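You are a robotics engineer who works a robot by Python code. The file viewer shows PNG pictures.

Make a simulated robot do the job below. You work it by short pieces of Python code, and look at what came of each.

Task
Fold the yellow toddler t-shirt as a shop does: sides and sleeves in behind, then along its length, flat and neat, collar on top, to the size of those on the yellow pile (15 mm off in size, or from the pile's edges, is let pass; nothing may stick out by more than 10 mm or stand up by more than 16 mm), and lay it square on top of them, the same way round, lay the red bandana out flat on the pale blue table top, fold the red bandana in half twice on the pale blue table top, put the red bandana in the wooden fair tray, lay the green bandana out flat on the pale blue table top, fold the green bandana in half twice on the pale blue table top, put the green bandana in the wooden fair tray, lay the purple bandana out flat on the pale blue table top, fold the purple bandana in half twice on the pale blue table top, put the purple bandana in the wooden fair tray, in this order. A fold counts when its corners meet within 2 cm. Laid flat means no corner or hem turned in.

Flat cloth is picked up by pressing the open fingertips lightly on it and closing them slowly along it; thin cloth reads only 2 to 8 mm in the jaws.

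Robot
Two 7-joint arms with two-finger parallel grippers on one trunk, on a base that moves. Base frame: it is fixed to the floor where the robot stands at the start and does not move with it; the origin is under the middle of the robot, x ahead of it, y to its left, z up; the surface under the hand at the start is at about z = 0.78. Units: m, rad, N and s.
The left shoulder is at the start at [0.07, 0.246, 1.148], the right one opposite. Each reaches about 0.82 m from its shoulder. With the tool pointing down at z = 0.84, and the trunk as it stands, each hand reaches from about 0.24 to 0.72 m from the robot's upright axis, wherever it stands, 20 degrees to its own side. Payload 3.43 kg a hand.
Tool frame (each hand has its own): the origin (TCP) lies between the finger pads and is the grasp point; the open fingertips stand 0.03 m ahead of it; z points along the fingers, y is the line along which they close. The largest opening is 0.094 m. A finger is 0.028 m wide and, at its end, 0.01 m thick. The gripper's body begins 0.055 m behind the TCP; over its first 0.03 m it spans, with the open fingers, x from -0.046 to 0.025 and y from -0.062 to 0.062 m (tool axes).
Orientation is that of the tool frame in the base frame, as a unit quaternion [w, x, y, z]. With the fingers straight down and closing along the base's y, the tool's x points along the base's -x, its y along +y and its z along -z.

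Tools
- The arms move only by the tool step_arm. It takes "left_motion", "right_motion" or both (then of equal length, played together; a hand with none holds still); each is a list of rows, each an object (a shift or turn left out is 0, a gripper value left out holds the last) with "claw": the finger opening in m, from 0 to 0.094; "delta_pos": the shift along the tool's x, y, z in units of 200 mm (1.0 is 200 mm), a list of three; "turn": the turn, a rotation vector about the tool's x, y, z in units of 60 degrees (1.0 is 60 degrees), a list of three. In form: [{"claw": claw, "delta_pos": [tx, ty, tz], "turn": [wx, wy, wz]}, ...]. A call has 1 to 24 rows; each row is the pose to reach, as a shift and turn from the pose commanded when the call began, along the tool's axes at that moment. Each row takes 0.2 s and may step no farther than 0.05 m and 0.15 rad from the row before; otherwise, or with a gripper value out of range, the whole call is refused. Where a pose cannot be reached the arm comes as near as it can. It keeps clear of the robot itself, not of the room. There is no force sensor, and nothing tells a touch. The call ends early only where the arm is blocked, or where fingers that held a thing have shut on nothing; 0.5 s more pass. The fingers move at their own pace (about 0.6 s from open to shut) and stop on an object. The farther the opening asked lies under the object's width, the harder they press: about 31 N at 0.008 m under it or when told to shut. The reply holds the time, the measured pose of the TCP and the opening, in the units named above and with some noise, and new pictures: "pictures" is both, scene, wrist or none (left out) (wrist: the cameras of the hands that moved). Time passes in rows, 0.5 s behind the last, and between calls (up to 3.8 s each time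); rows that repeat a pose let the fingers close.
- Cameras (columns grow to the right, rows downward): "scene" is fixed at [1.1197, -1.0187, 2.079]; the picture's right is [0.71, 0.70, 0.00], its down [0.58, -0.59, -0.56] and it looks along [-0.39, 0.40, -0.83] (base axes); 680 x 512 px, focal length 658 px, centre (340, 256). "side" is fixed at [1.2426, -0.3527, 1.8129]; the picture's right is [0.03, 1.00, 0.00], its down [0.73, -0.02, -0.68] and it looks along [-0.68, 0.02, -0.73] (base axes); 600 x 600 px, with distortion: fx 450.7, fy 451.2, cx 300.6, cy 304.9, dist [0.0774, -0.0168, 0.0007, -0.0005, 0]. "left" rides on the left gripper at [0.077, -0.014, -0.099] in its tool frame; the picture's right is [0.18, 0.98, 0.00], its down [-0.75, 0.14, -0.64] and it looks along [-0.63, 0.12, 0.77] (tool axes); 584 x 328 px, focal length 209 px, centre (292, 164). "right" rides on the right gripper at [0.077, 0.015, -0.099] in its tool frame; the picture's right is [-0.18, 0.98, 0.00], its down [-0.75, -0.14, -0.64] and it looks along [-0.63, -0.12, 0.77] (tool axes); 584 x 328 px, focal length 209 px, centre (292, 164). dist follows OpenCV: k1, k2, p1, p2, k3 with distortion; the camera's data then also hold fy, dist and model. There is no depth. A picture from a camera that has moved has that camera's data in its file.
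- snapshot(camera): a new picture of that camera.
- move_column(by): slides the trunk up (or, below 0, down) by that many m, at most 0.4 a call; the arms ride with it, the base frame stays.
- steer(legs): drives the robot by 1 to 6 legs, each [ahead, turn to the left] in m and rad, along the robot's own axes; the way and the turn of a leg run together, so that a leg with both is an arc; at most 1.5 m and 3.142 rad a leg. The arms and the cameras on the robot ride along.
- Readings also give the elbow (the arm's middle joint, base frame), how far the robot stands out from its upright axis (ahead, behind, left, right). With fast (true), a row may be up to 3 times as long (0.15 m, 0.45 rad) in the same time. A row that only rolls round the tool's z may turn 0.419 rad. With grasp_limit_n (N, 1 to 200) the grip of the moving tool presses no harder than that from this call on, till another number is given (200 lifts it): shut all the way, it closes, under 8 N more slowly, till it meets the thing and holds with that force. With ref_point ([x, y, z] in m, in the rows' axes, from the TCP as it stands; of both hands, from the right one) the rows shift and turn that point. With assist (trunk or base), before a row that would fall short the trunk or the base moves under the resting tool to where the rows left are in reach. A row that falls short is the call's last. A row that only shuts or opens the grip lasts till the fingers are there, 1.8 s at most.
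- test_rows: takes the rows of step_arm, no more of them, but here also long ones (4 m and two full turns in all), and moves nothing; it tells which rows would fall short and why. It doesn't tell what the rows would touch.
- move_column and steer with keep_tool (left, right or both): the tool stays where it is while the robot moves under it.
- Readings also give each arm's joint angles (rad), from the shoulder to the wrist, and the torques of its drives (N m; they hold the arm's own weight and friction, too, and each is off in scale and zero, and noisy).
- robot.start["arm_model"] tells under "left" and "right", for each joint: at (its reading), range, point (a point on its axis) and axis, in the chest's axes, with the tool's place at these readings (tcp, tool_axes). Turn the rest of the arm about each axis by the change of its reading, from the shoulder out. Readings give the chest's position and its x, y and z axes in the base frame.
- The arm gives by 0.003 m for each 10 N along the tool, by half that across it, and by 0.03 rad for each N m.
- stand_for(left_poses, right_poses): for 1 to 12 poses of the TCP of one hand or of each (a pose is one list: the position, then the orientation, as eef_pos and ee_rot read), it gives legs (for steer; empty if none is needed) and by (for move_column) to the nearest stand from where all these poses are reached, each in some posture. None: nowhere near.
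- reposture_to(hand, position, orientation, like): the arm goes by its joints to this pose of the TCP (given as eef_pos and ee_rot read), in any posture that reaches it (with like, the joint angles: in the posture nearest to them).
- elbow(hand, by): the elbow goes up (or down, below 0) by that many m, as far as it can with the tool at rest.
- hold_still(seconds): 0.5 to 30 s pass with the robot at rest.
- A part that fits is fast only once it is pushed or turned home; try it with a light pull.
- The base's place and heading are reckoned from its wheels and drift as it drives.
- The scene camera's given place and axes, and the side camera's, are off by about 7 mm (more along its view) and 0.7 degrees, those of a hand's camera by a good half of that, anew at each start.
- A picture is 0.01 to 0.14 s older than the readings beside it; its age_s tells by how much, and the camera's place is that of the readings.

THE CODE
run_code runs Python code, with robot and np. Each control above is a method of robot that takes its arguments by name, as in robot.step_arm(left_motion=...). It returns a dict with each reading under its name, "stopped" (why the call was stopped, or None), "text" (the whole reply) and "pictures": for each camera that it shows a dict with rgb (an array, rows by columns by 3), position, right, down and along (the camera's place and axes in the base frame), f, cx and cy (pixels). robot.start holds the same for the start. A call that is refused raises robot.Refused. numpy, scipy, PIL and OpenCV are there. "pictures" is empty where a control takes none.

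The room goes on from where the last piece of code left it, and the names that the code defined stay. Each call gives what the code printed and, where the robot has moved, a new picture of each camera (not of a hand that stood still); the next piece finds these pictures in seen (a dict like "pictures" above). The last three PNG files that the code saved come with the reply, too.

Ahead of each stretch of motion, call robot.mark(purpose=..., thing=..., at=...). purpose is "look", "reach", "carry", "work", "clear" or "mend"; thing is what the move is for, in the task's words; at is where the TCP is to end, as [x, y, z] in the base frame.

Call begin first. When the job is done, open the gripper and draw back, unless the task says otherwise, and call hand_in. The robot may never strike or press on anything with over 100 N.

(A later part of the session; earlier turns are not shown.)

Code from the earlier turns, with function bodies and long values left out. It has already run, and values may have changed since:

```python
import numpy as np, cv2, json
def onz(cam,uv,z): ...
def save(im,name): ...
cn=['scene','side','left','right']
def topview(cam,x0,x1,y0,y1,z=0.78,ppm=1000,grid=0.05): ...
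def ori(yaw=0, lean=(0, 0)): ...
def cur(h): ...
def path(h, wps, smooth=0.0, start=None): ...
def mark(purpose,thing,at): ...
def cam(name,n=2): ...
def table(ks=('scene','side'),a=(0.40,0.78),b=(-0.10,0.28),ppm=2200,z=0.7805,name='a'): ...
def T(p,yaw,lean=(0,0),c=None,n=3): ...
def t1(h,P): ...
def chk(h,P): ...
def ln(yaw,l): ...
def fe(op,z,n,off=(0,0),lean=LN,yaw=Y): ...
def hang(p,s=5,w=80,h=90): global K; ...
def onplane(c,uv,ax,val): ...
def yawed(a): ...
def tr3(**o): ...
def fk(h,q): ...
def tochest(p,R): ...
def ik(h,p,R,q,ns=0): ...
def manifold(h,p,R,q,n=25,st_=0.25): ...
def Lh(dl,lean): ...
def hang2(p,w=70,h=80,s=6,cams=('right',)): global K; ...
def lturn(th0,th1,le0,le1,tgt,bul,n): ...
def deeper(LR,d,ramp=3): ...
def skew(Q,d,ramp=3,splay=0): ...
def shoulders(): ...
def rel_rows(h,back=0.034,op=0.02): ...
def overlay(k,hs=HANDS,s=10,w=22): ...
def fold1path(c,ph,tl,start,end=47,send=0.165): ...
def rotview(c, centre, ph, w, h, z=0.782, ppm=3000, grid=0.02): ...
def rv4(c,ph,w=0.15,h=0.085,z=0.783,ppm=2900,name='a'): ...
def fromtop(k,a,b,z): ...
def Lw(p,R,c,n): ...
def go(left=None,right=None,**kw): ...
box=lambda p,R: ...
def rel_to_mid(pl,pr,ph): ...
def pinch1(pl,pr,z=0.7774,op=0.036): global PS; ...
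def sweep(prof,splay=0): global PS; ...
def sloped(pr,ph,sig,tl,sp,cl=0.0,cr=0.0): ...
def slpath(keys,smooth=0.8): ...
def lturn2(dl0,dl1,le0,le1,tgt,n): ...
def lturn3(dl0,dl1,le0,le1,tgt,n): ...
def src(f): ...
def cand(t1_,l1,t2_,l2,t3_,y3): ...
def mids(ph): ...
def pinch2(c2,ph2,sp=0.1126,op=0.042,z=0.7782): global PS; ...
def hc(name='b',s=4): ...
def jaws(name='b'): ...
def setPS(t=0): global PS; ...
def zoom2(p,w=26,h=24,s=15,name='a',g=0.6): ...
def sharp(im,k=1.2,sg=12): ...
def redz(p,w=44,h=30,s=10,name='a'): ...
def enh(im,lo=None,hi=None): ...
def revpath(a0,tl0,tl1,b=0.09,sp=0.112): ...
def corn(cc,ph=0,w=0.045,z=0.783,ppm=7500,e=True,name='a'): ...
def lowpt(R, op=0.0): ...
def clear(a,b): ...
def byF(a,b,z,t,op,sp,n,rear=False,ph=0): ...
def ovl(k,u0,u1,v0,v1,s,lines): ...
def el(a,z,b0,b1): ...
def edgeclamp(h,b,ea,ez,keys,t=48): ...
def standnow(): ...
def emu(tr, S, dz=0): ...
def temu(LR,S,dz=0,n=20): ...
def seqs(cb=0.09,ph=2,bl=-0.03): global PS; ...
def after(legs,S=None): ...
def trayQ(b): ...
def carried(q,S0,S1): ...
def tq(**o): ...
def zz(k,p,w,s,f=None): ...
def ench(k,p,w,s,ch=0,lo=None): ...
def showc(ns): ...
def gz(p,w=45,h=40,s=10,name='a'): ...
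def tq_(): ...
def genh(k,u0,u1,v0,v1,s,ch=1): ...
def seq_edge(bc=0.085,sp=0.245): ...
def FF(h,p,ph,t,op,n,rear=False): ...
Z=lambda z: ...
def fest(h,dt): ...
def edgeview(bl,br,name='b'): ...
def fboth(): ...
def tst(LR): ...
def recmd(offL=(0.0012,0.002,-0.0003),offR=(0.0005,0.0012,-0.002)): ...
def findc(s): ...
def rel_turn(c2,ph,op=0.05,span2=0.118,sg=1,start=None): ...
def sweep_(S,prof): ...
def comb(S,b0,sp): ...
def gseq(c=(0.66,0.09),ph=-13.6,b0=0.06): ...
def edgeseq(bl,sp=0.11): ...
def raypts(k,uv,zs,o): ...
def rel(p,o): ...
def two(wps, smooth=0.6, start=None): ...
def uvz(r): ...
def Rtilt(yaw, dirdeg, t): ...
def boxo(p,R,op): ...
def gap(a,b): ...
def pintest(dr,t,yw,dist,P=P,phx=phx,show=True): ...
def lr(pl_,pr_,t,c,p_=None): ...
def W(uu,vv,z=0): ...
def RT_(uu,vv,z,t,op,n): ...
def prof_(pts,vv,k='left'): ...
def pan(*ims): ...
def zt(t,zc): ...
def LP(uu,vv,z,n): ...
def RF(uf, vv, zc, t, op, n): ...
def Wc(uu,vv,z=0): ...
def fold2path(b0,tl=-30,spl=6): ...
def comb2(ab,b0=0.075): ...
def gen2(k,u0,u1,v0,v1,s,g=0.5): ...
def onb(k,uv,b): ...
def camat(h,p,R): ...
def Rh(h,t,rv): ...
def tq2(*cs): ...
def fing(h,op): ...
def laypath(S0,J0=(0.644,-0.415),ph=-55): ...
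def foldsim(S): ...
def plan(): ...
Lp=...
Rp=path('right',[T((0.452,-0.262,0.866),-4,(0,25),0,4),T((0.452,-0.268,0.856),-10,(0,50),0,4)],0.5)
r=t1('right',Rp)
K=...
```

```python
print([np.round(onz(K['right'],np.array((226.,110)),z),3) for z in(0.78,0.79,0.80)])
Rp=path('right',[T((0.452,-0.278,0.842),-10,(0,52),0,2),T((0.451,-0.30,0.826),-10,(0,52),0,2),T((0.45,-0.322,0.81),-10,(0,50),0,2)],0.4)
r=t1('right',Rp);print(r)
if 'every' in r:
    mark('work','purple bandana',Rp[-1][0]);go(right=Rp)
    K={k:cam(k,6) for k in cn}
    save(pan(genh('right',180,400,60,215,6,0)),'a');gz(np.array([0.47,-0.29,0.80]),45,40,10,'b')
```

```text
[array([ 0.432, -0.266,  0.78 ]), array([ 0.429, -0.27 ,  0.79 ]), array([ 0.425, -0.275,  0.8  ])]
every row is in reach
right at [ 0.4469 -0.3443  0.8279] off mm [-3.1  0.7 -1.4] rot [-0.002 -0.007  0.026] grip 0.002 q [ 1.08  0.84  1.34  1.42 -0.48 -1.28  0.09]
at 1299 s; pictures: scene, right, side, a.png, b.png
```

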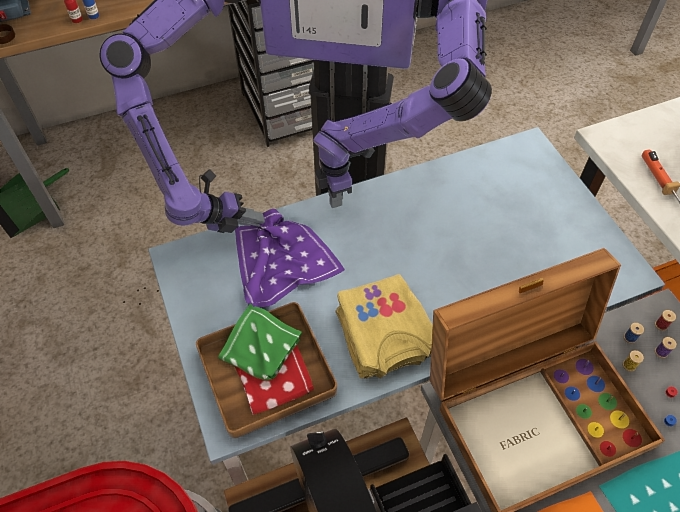

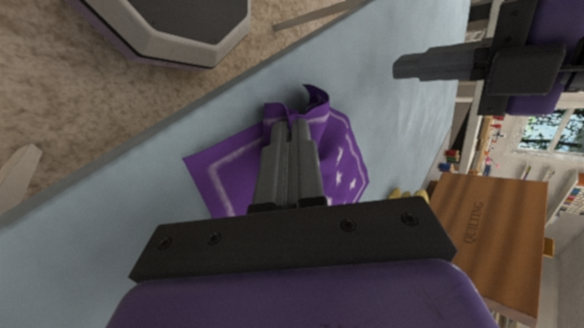

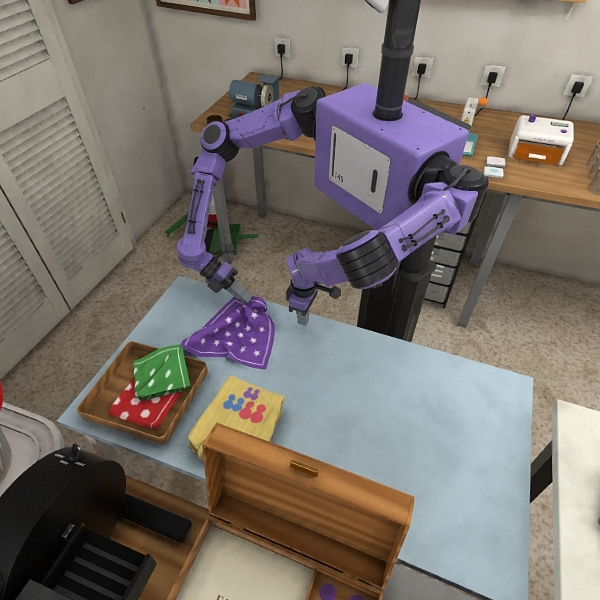

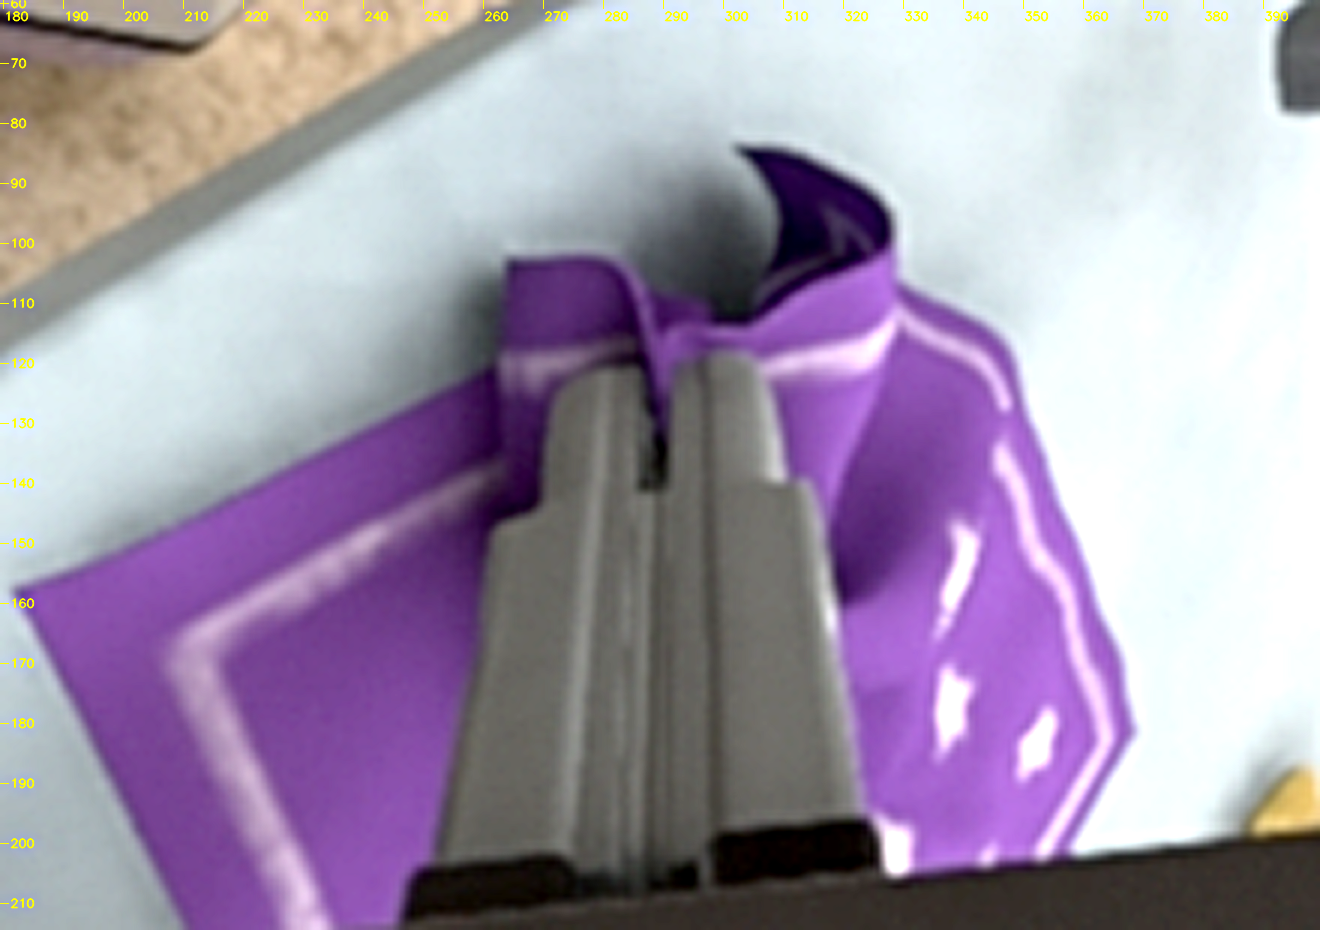

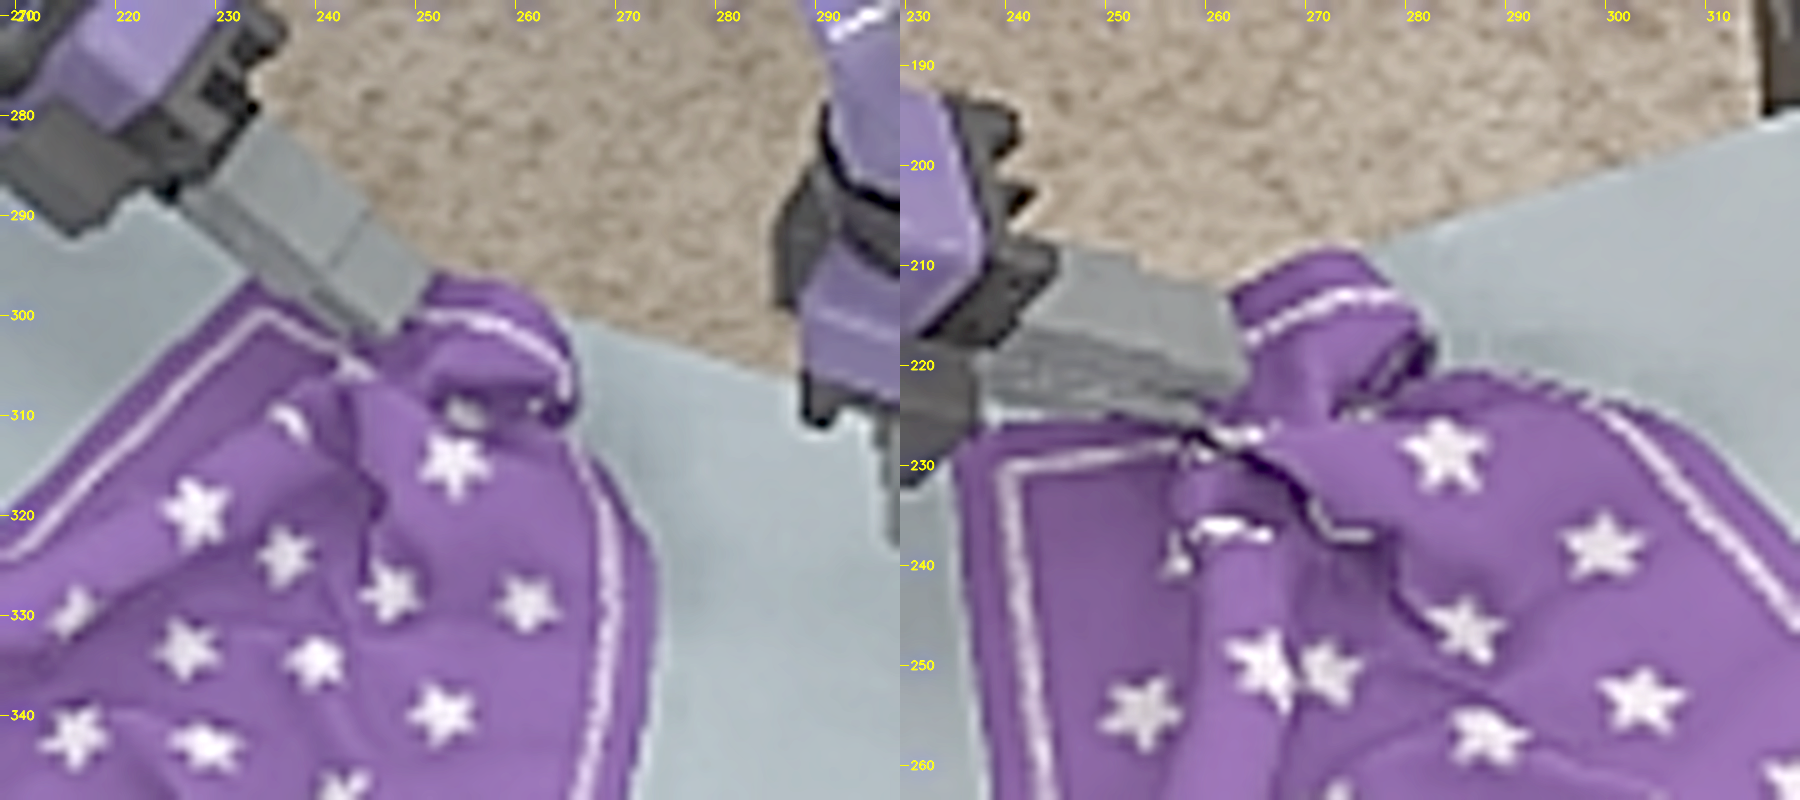

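```python
Rp=path('right',[T((0.449,-0.339,0.803),-10,(0,49),0,2),T((0.448,-0.354,0.7975),-10,(0,48),0,2)],0)
mark('work','purple bandana',Rp[-1][0]);go(right=Rp)
K={k:cam(k,6) for k in cn}
save(pan(genh('right',180,400,50,215,6,0)),'a');gz(np.array([0.47,-0.30,0.80]),45,40,10,'b')
```

```text
right at [ 0.4461 -0.3756  0.8164] off mm [-1.9  0.7 -1.2] rot [-0.003 -0.009  0.028] grip 0.002 q [ 1.05  0.83  1.37  1.33 -0.48 -1.34  0.06]
at 1301 s; pictures: scene, right, side, a.png, b.png
```

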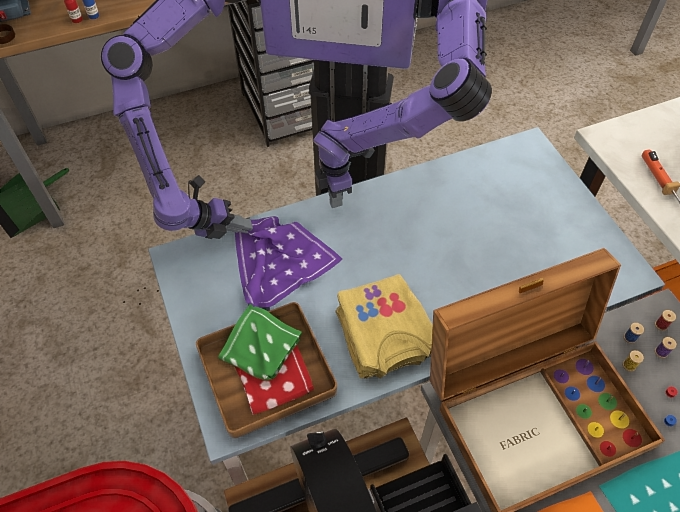

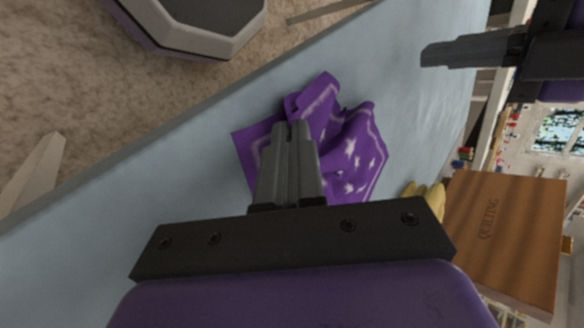

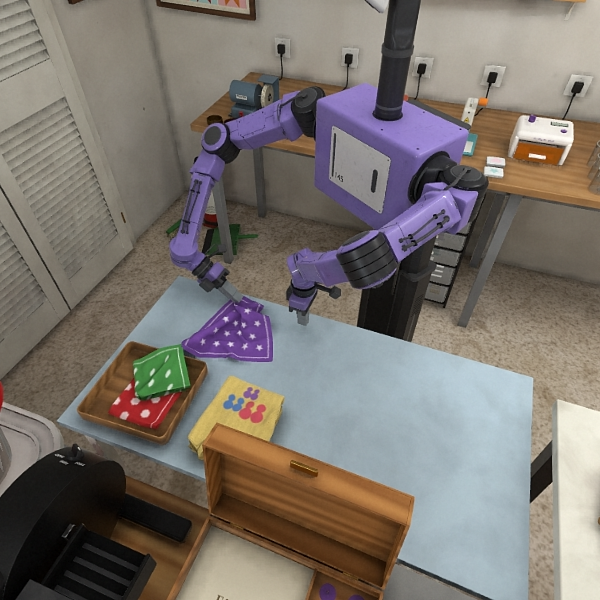

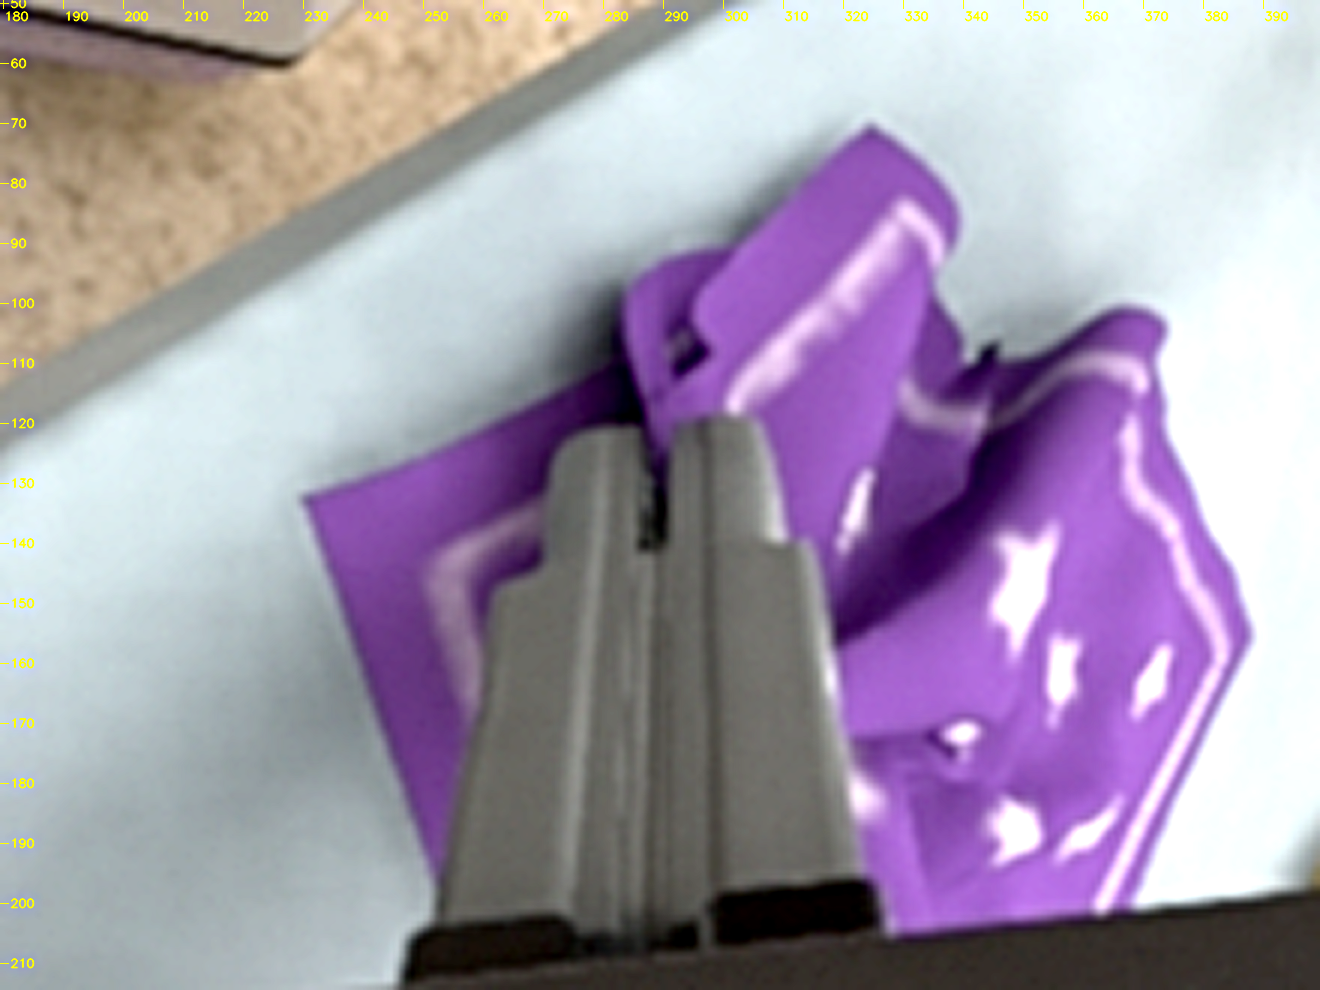

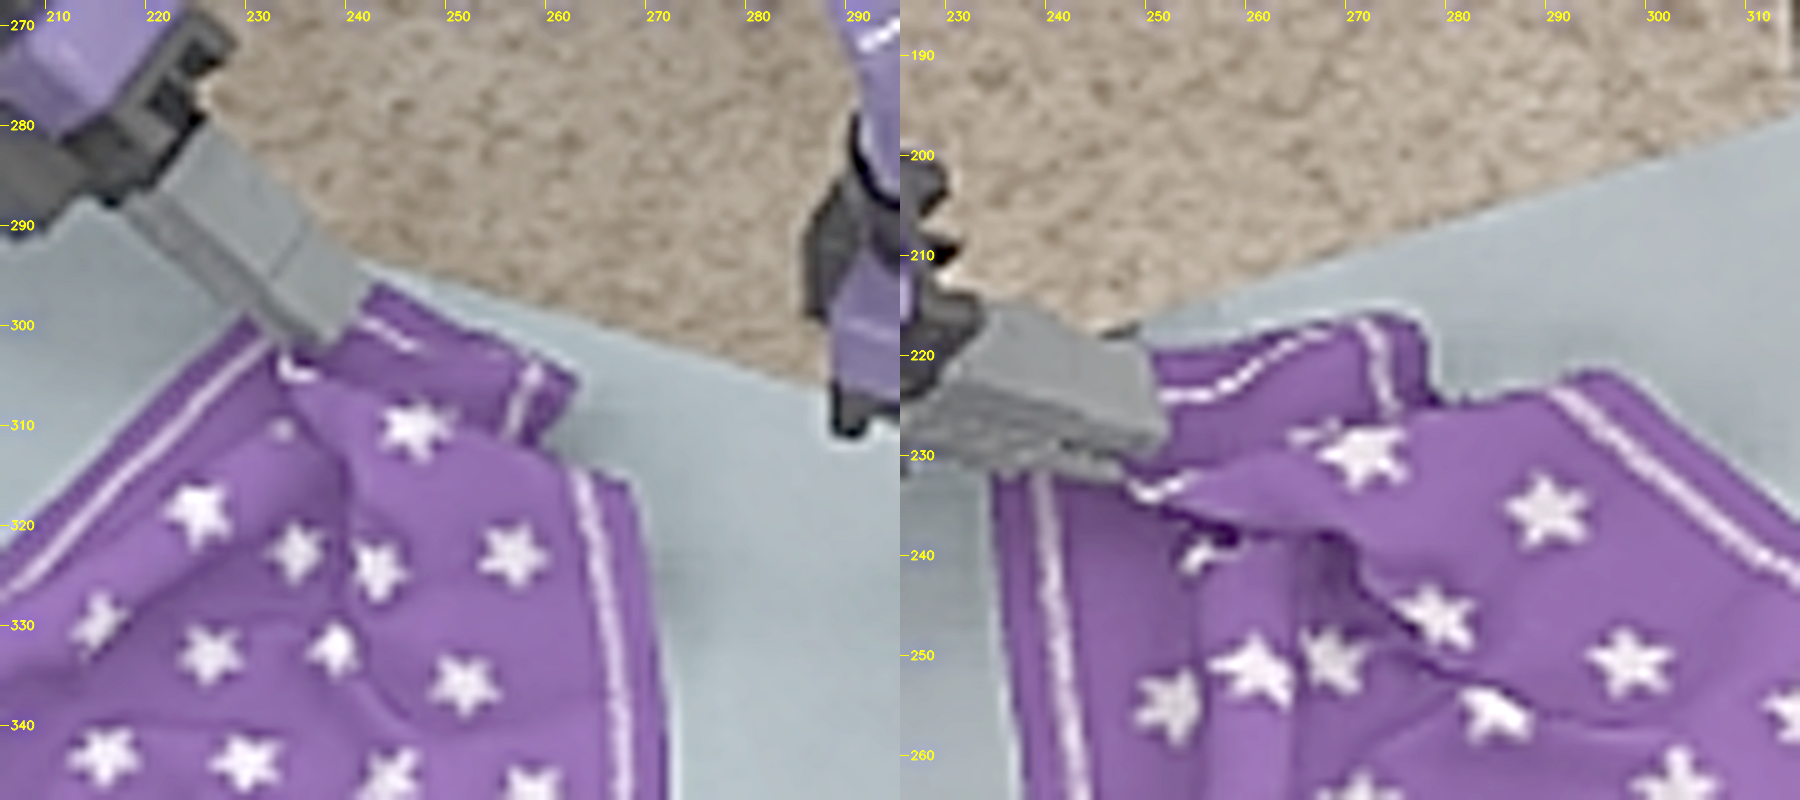

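```python
print('Pc',tq(right=(324.5,70.5),side=(263.5,305.5)),'stripe',tq(right=(330.5,84.5),side=(259,304),scene=(272,217)),'Pd',np.round(onz(K['right'],np.array((230.,132.5)),0.781),4))
print('loop',[np.round(onz(K['right'],np.array((300.,91)),z),3) for z in(0.785,0.79)])
save(pan(topview(K['right'],0.40,0.52,-0.40,-0.24,0.782,5000,0.01),topview(K['side'],0.40,0.52,-0.40,-0.24,0.782,5000,0.01)),'a')
```

```text
Pc (array([ 0.4303, -0.2806,  0.7801]), [0.0, 0.0]) stripe (array([ 0.4389, -0.29  ,  0.7915]), [0.6, 1.0, 1.2]) Pd [ 0.4251 -0.3855  0.781 ]
loop [array([ 0.429, -0.32 ,  0.785]), array([ 0.427, -0.325,  0.79 ])]
at 1301 s; pictures: a.png
```

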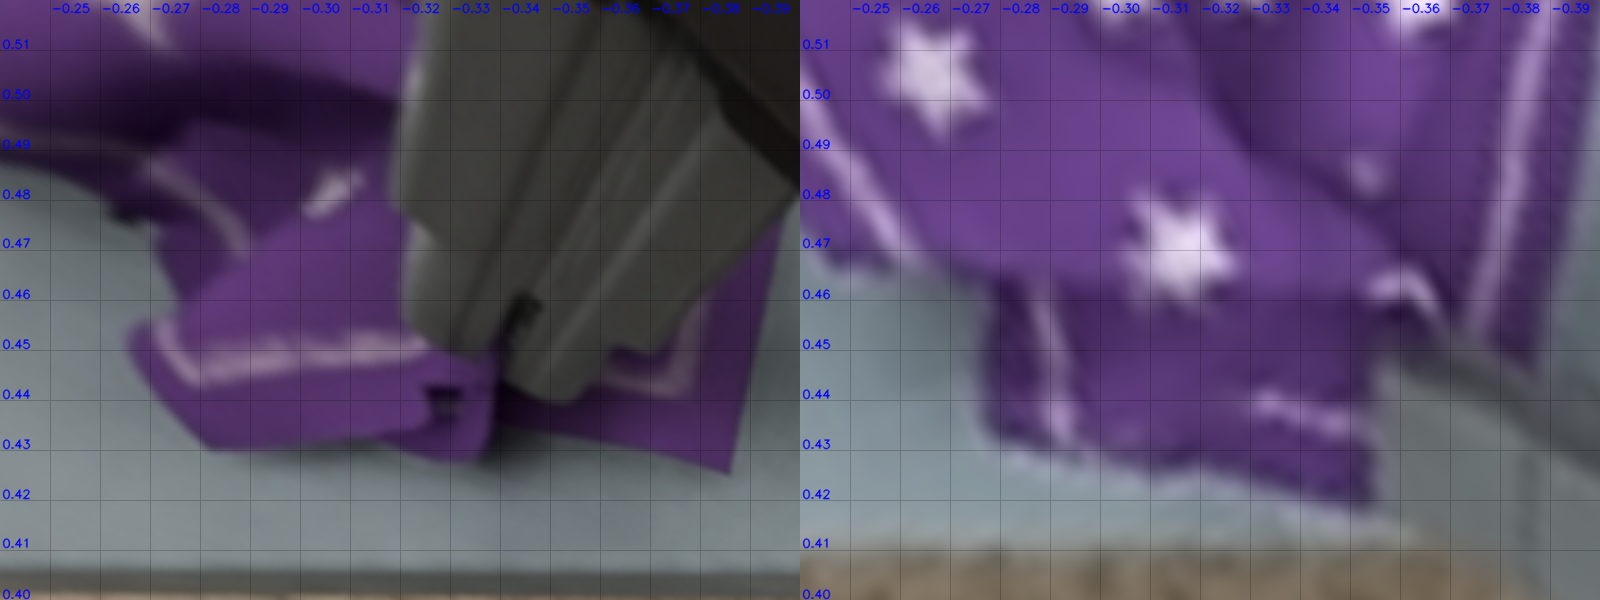

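```python
zl=0.7783
Lp=path('left',[T((0.45,-0.23,0.815),-92,(0,0),0,4),T((0.4415,-0.281,0.802),-92,(0,0),0,2),T((0.4415,-0.287,zl),-92,(0,0),0,3),(None,None,None,3)],0.3)
Rr=ori(-8,(0,48));op=0.026;lo=lowpt(Rr,op);print(lo)
c0=np.array([0.447,-0.352,0.7985]);c1=np.array([0.447,-0.350,0.7785-lo[2]])
Rp=path('right',[(None,None,None,6),Lw(c0+Z(0.002),Rr,op,3),Lw(c1,Rr,op,2),(None,None,None,1)],0)
print(c1,min(gap(a,b) for a,b in zip(Lp,Rp)));r=tst((Lp,Rp));print(r)
if 'every' in r:
    mark('work','purple bandana',Lp[-1][0]);go(Lp,Rp)
    Lp=path('left',[T((0.441,-0.235,zl),-90,(0,0),0,5)],0);Rp=path('right',[Lw(c1+[0,-0.02,0],Rr,op,5)],0);go(Lp,Rp)
    K={k:cam(k,6) for k in cn}
    save(pan(genh('right',180,400,50,215,4,0),genh('left',200,420,60,215,4,0)),'a');gz(np.array([0.47,-0.30,0.80]),50,40,9,'b')
```

```text
[ 0.00810949 -0.01650618 -0.01684854]
[ 0.447      -0.35        0.79534854] 0.029
every row is in reach
left at [ 0.4414 -0.2877  0.8116] off mm [-0.1 -0.7  3.3] rot [-0.001 -0.009  0.008] grip 0.0 q [ 1.39 -0.24  0.94  1.28 -1.28 -1.14  0.85]
right at [ 0.4448 -0.3724  0.8179] off mm [-2.2 -0.1  2.5] rot [-0.007 -0.01   0.025] grip 0.0255 q [ 1.06  0.85  1.38  1.36 -0.5  -1.32  0.04]
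left at [ 0.4411 -0.2354  0.8112] off mm [ 0.1 -0.4  2.9] rot [-0.005 -0.004  0.009] grip 0.0 q [ 1.46 -0.13  0.89  1.53 -1.41 -1.06  1.01]
right at [ 0.446  -0.3895  0.8177] off mm [-1.   2.8  2.3] rot [-0.    -0.012  0.026] grip 0.0252 q [ 1.06  0.83  1.38  1.28 -0.45 -1.38  0.  ]
at 1305 s; pictures: scene, right, left, side, a.png, b.png
```

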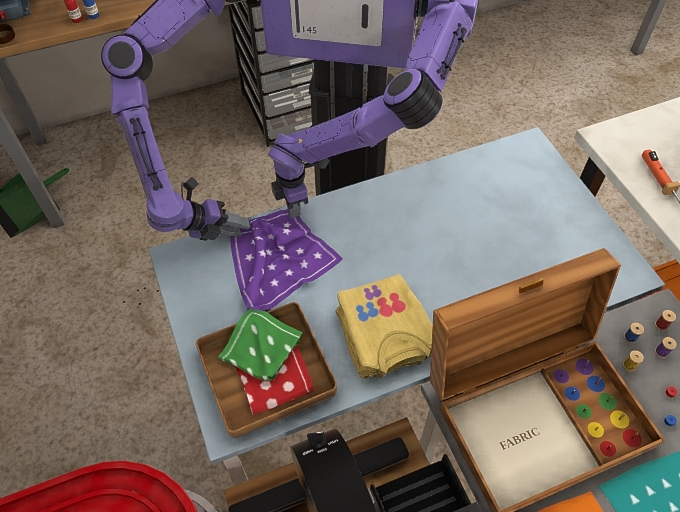

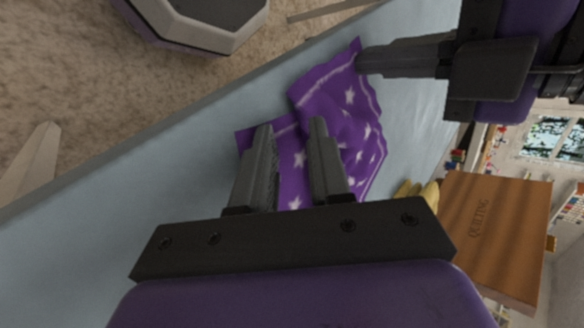

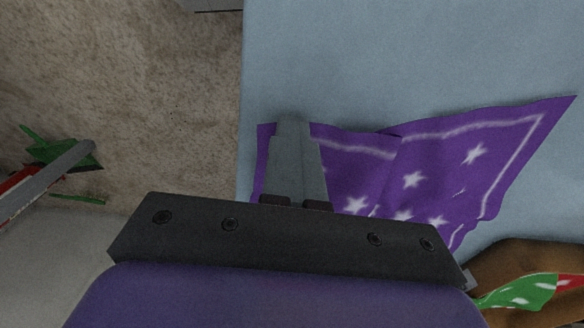

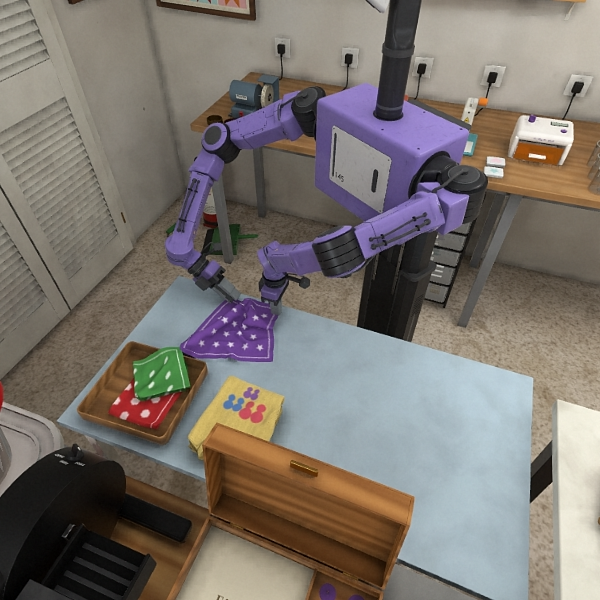

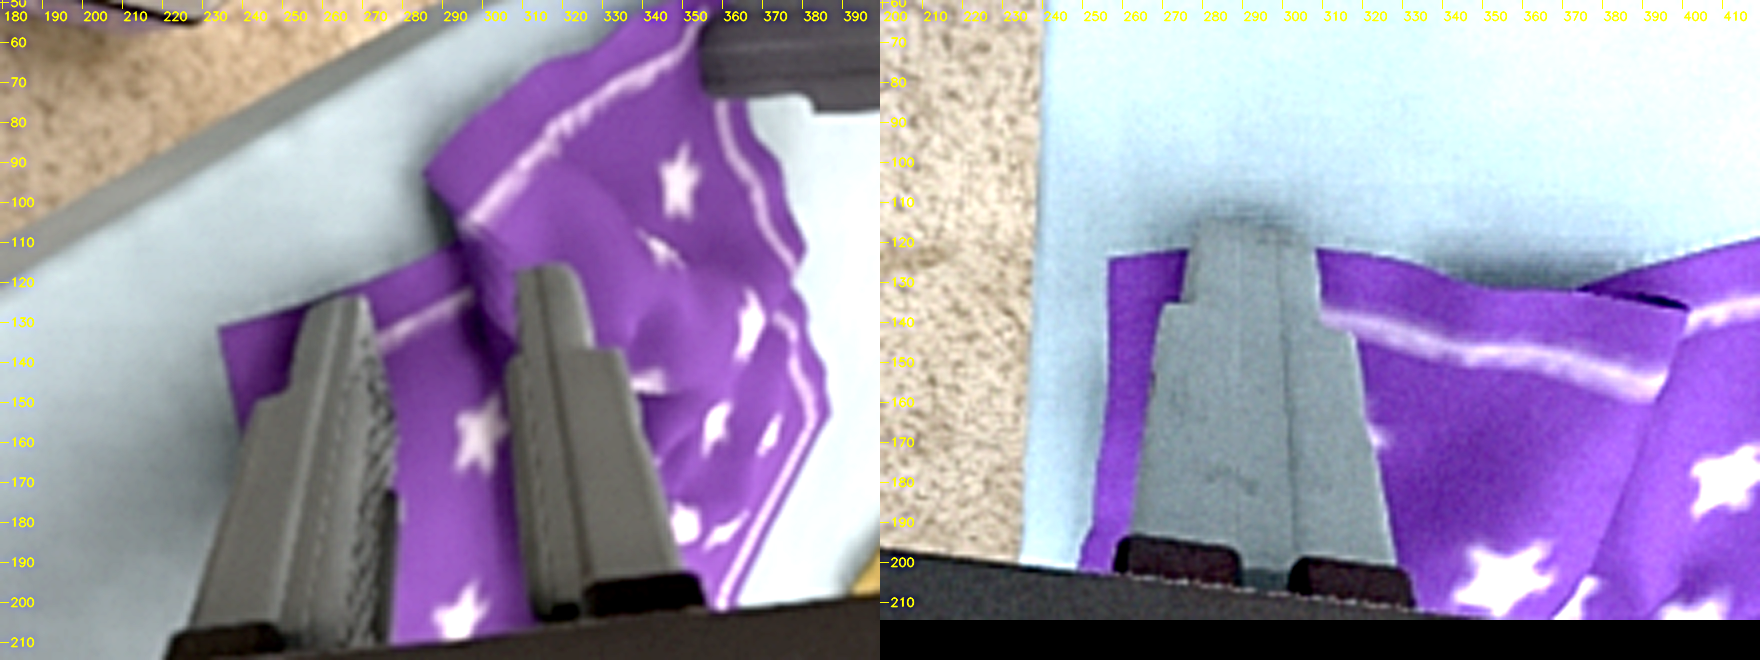

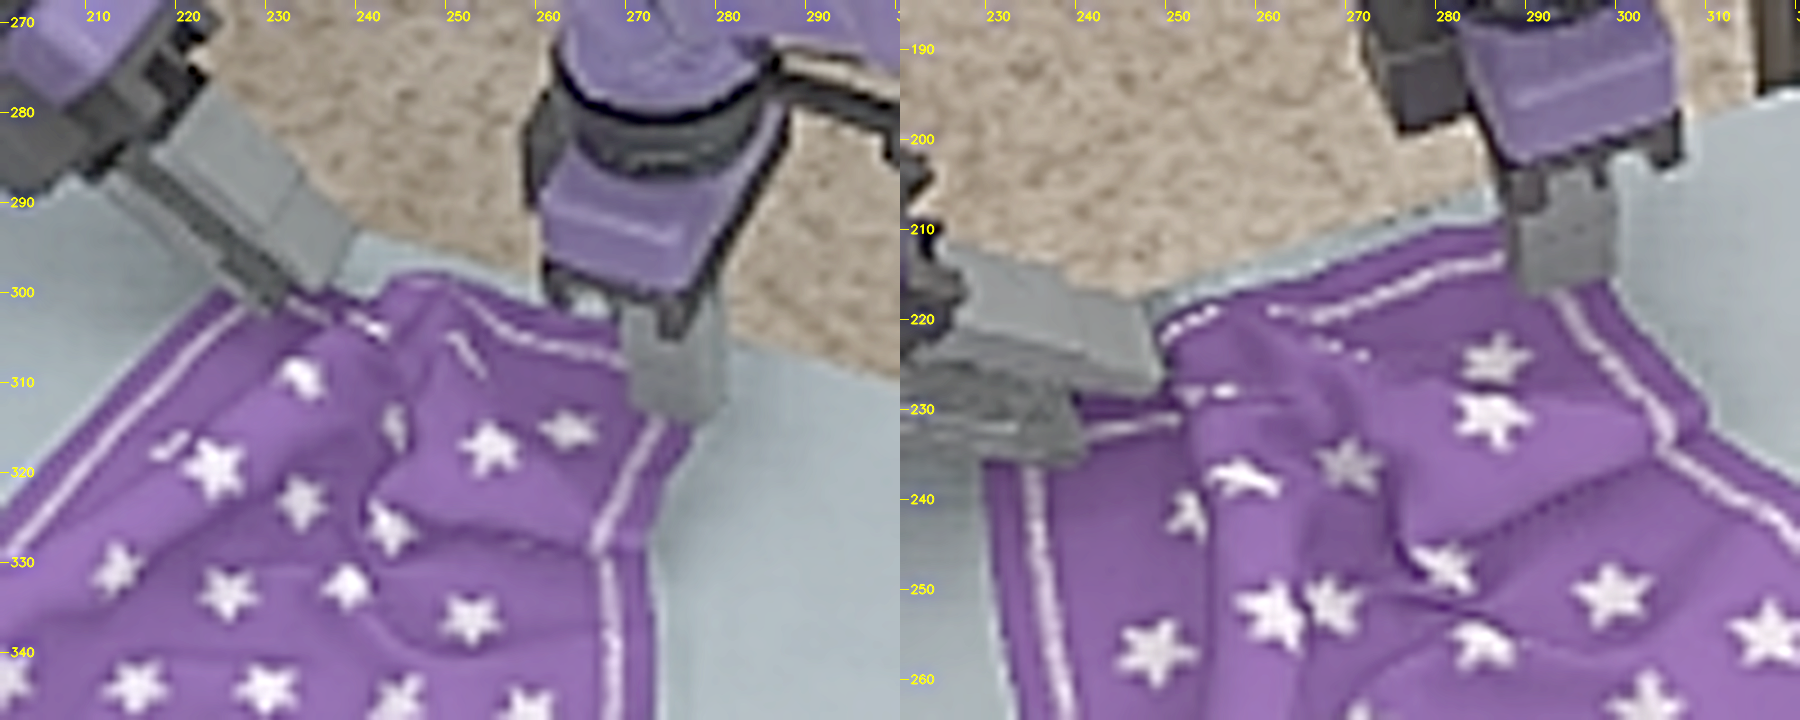

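```python
Lp=path('left',[T((0.441,-0.176,zl),-90,(0,0),0,8)],0);Rp=path('right',[Lw(c1+[-0.002,-0.046,0],Rr,op,8)],0)
mark('work','purple bandana',Lp[-1][0]);go(Lp,Rp)
K={k:cam(k,6) for k in cn}
table(ks=('scene','side'),a=(0.38,0.76),b=(-0.50,-0.10),ppm=2300,z=0.782,name='a');save(pan(genh('right',180,420,20,215,4,0),genh('left',200,520,60,215,3,0)),'b')
```

```text
left at [ 0.4407 -0.1765  0.8112] off mm [-0.3 -0.5  2.9] rot [-0.002 -0.003  0.009] grip 0.0 q [ 1.52 -0.03  0.82  1.77 -1.55 -1.    1.16]
right at [ 0.4449 -0.4161  0.8176] off mm [-0.1  2.2  2.2] rot [-0.001 -0.012  0.026] grip 0.0252 q [ 1.06  0.82  1.38  1.19 -0.4  -1.45 -0.02]
at 1308 s; pictures: scene, right, left, side, a.png, b.png
```

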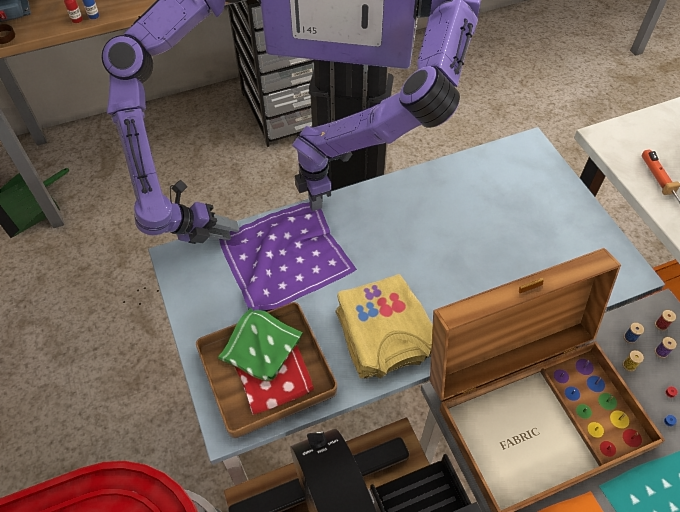

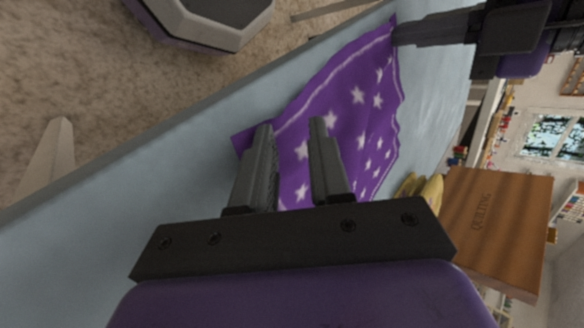

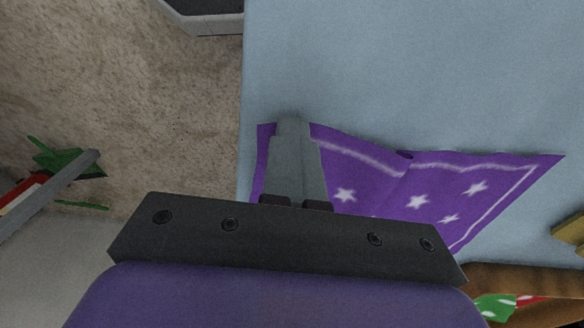

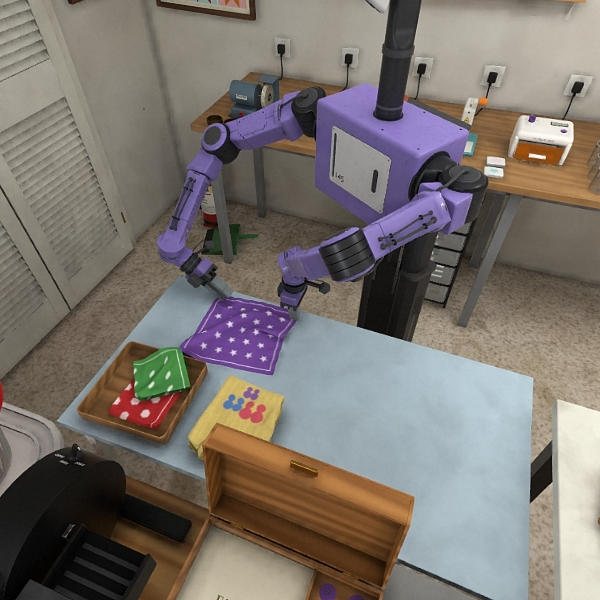

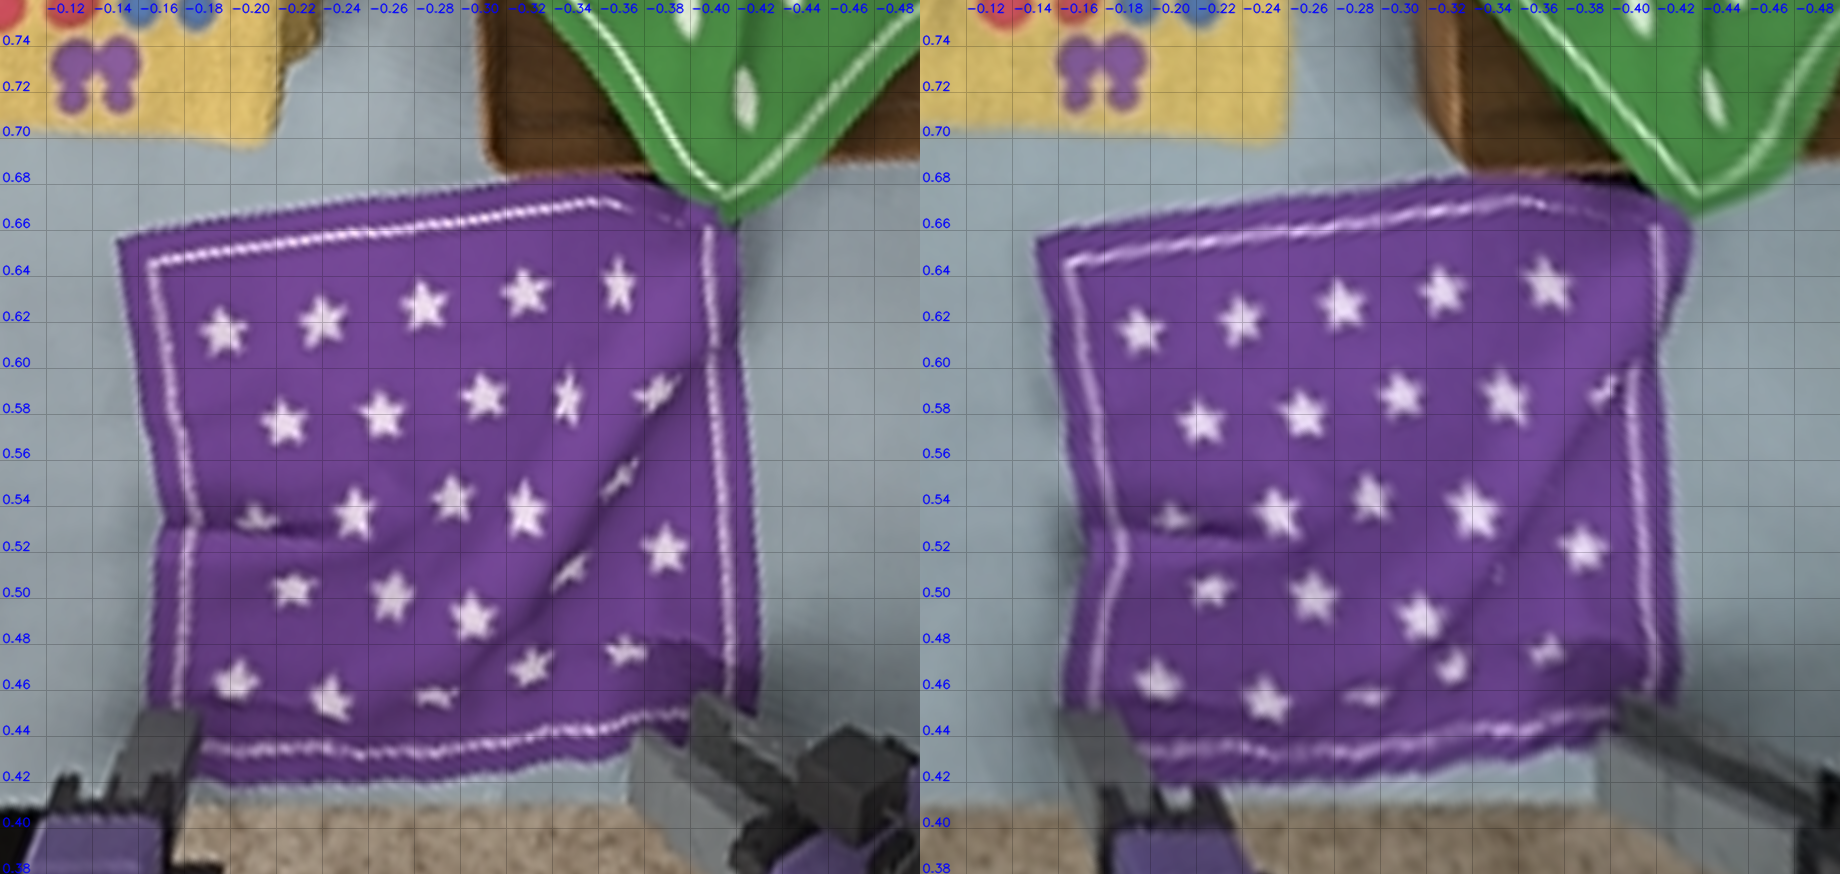

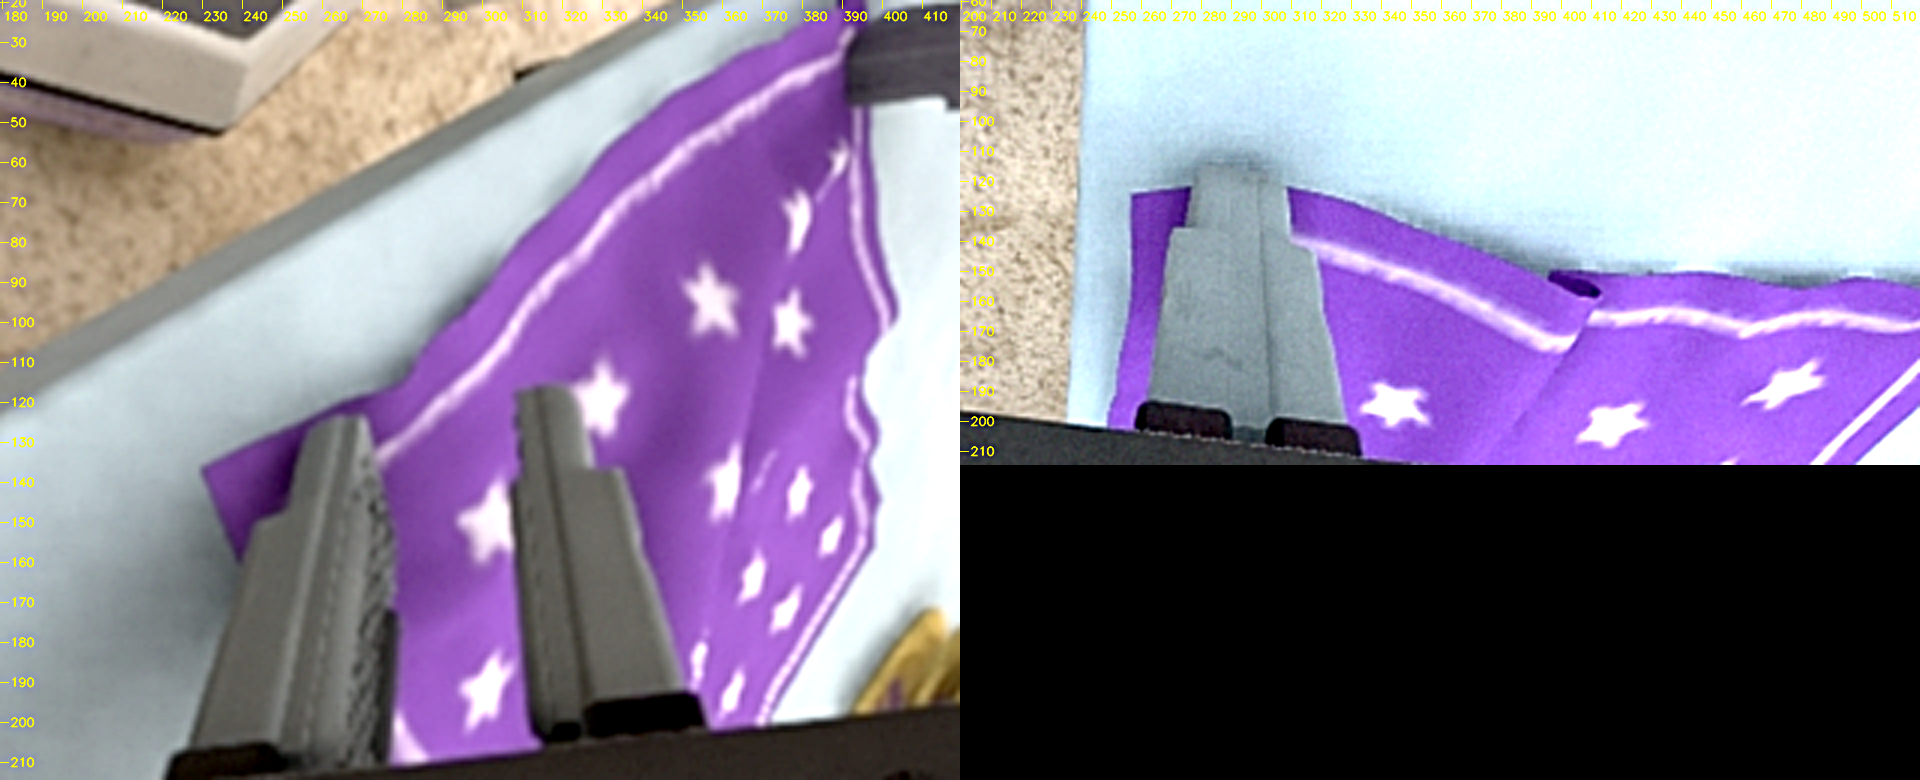

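```python
Lp=path('left',[T((0.443,-0.175,0.80),-90,(0,0),0,2),T((0.53,-0.168,0.825),-90,(0,0),0,3),T((0.634,-0.171,0.80),-88,(0,0),0,4),T((0.636,-0.172,zl),-88,(0,0),0,2)],0.5)
Lp+=path('left',[(None,None,None,1),T((0.671,-0.172,zl),-92,(0,0),0,6)],0,start=Lp[-1])
Rp=path('right',[(None,None,None,12),Lw(c1+[-0.013,-0.049,0],Rr,op,6)],0)
r=tst((Lp,Rp));print(r,chk('left',Lp))
if 'every' in r:
    mark('work','purple bandana',Lp[-1][0]);go(Lp,Rp)
    K={k:cam(k,6) for k in cn}
    table(ks=('scene','side'),a=(0.38,0.76),b=(-0.50,-0.10),ppm=2300,z=0.782,name='a');gz(np.array([0.69,-0.42,0.81]),30,25,14,'b')
```

```text
every row is in reach [0.03  0.012]
left at [ 0.6703 -0.1704  0.8118] off mm [-0.7  1.6  3.5] rot [-0.002 -0.003  0.01 ] grip 0.0 q [ 1.47  0.31  0.91  1.37 -1.26 -1.02  0.31]
right at [ 0.4352 -0.4203  0.8177] off mm [1.2 1.  2.3] rot [-0.004 -0.015  0.027] grip 0.0252 q [ 1.06  0.86  1.37  1.22 -0.4  -1.44 -0.04]
at 1312 s; pictures: scene, right, left, side, a.png, b.png
```

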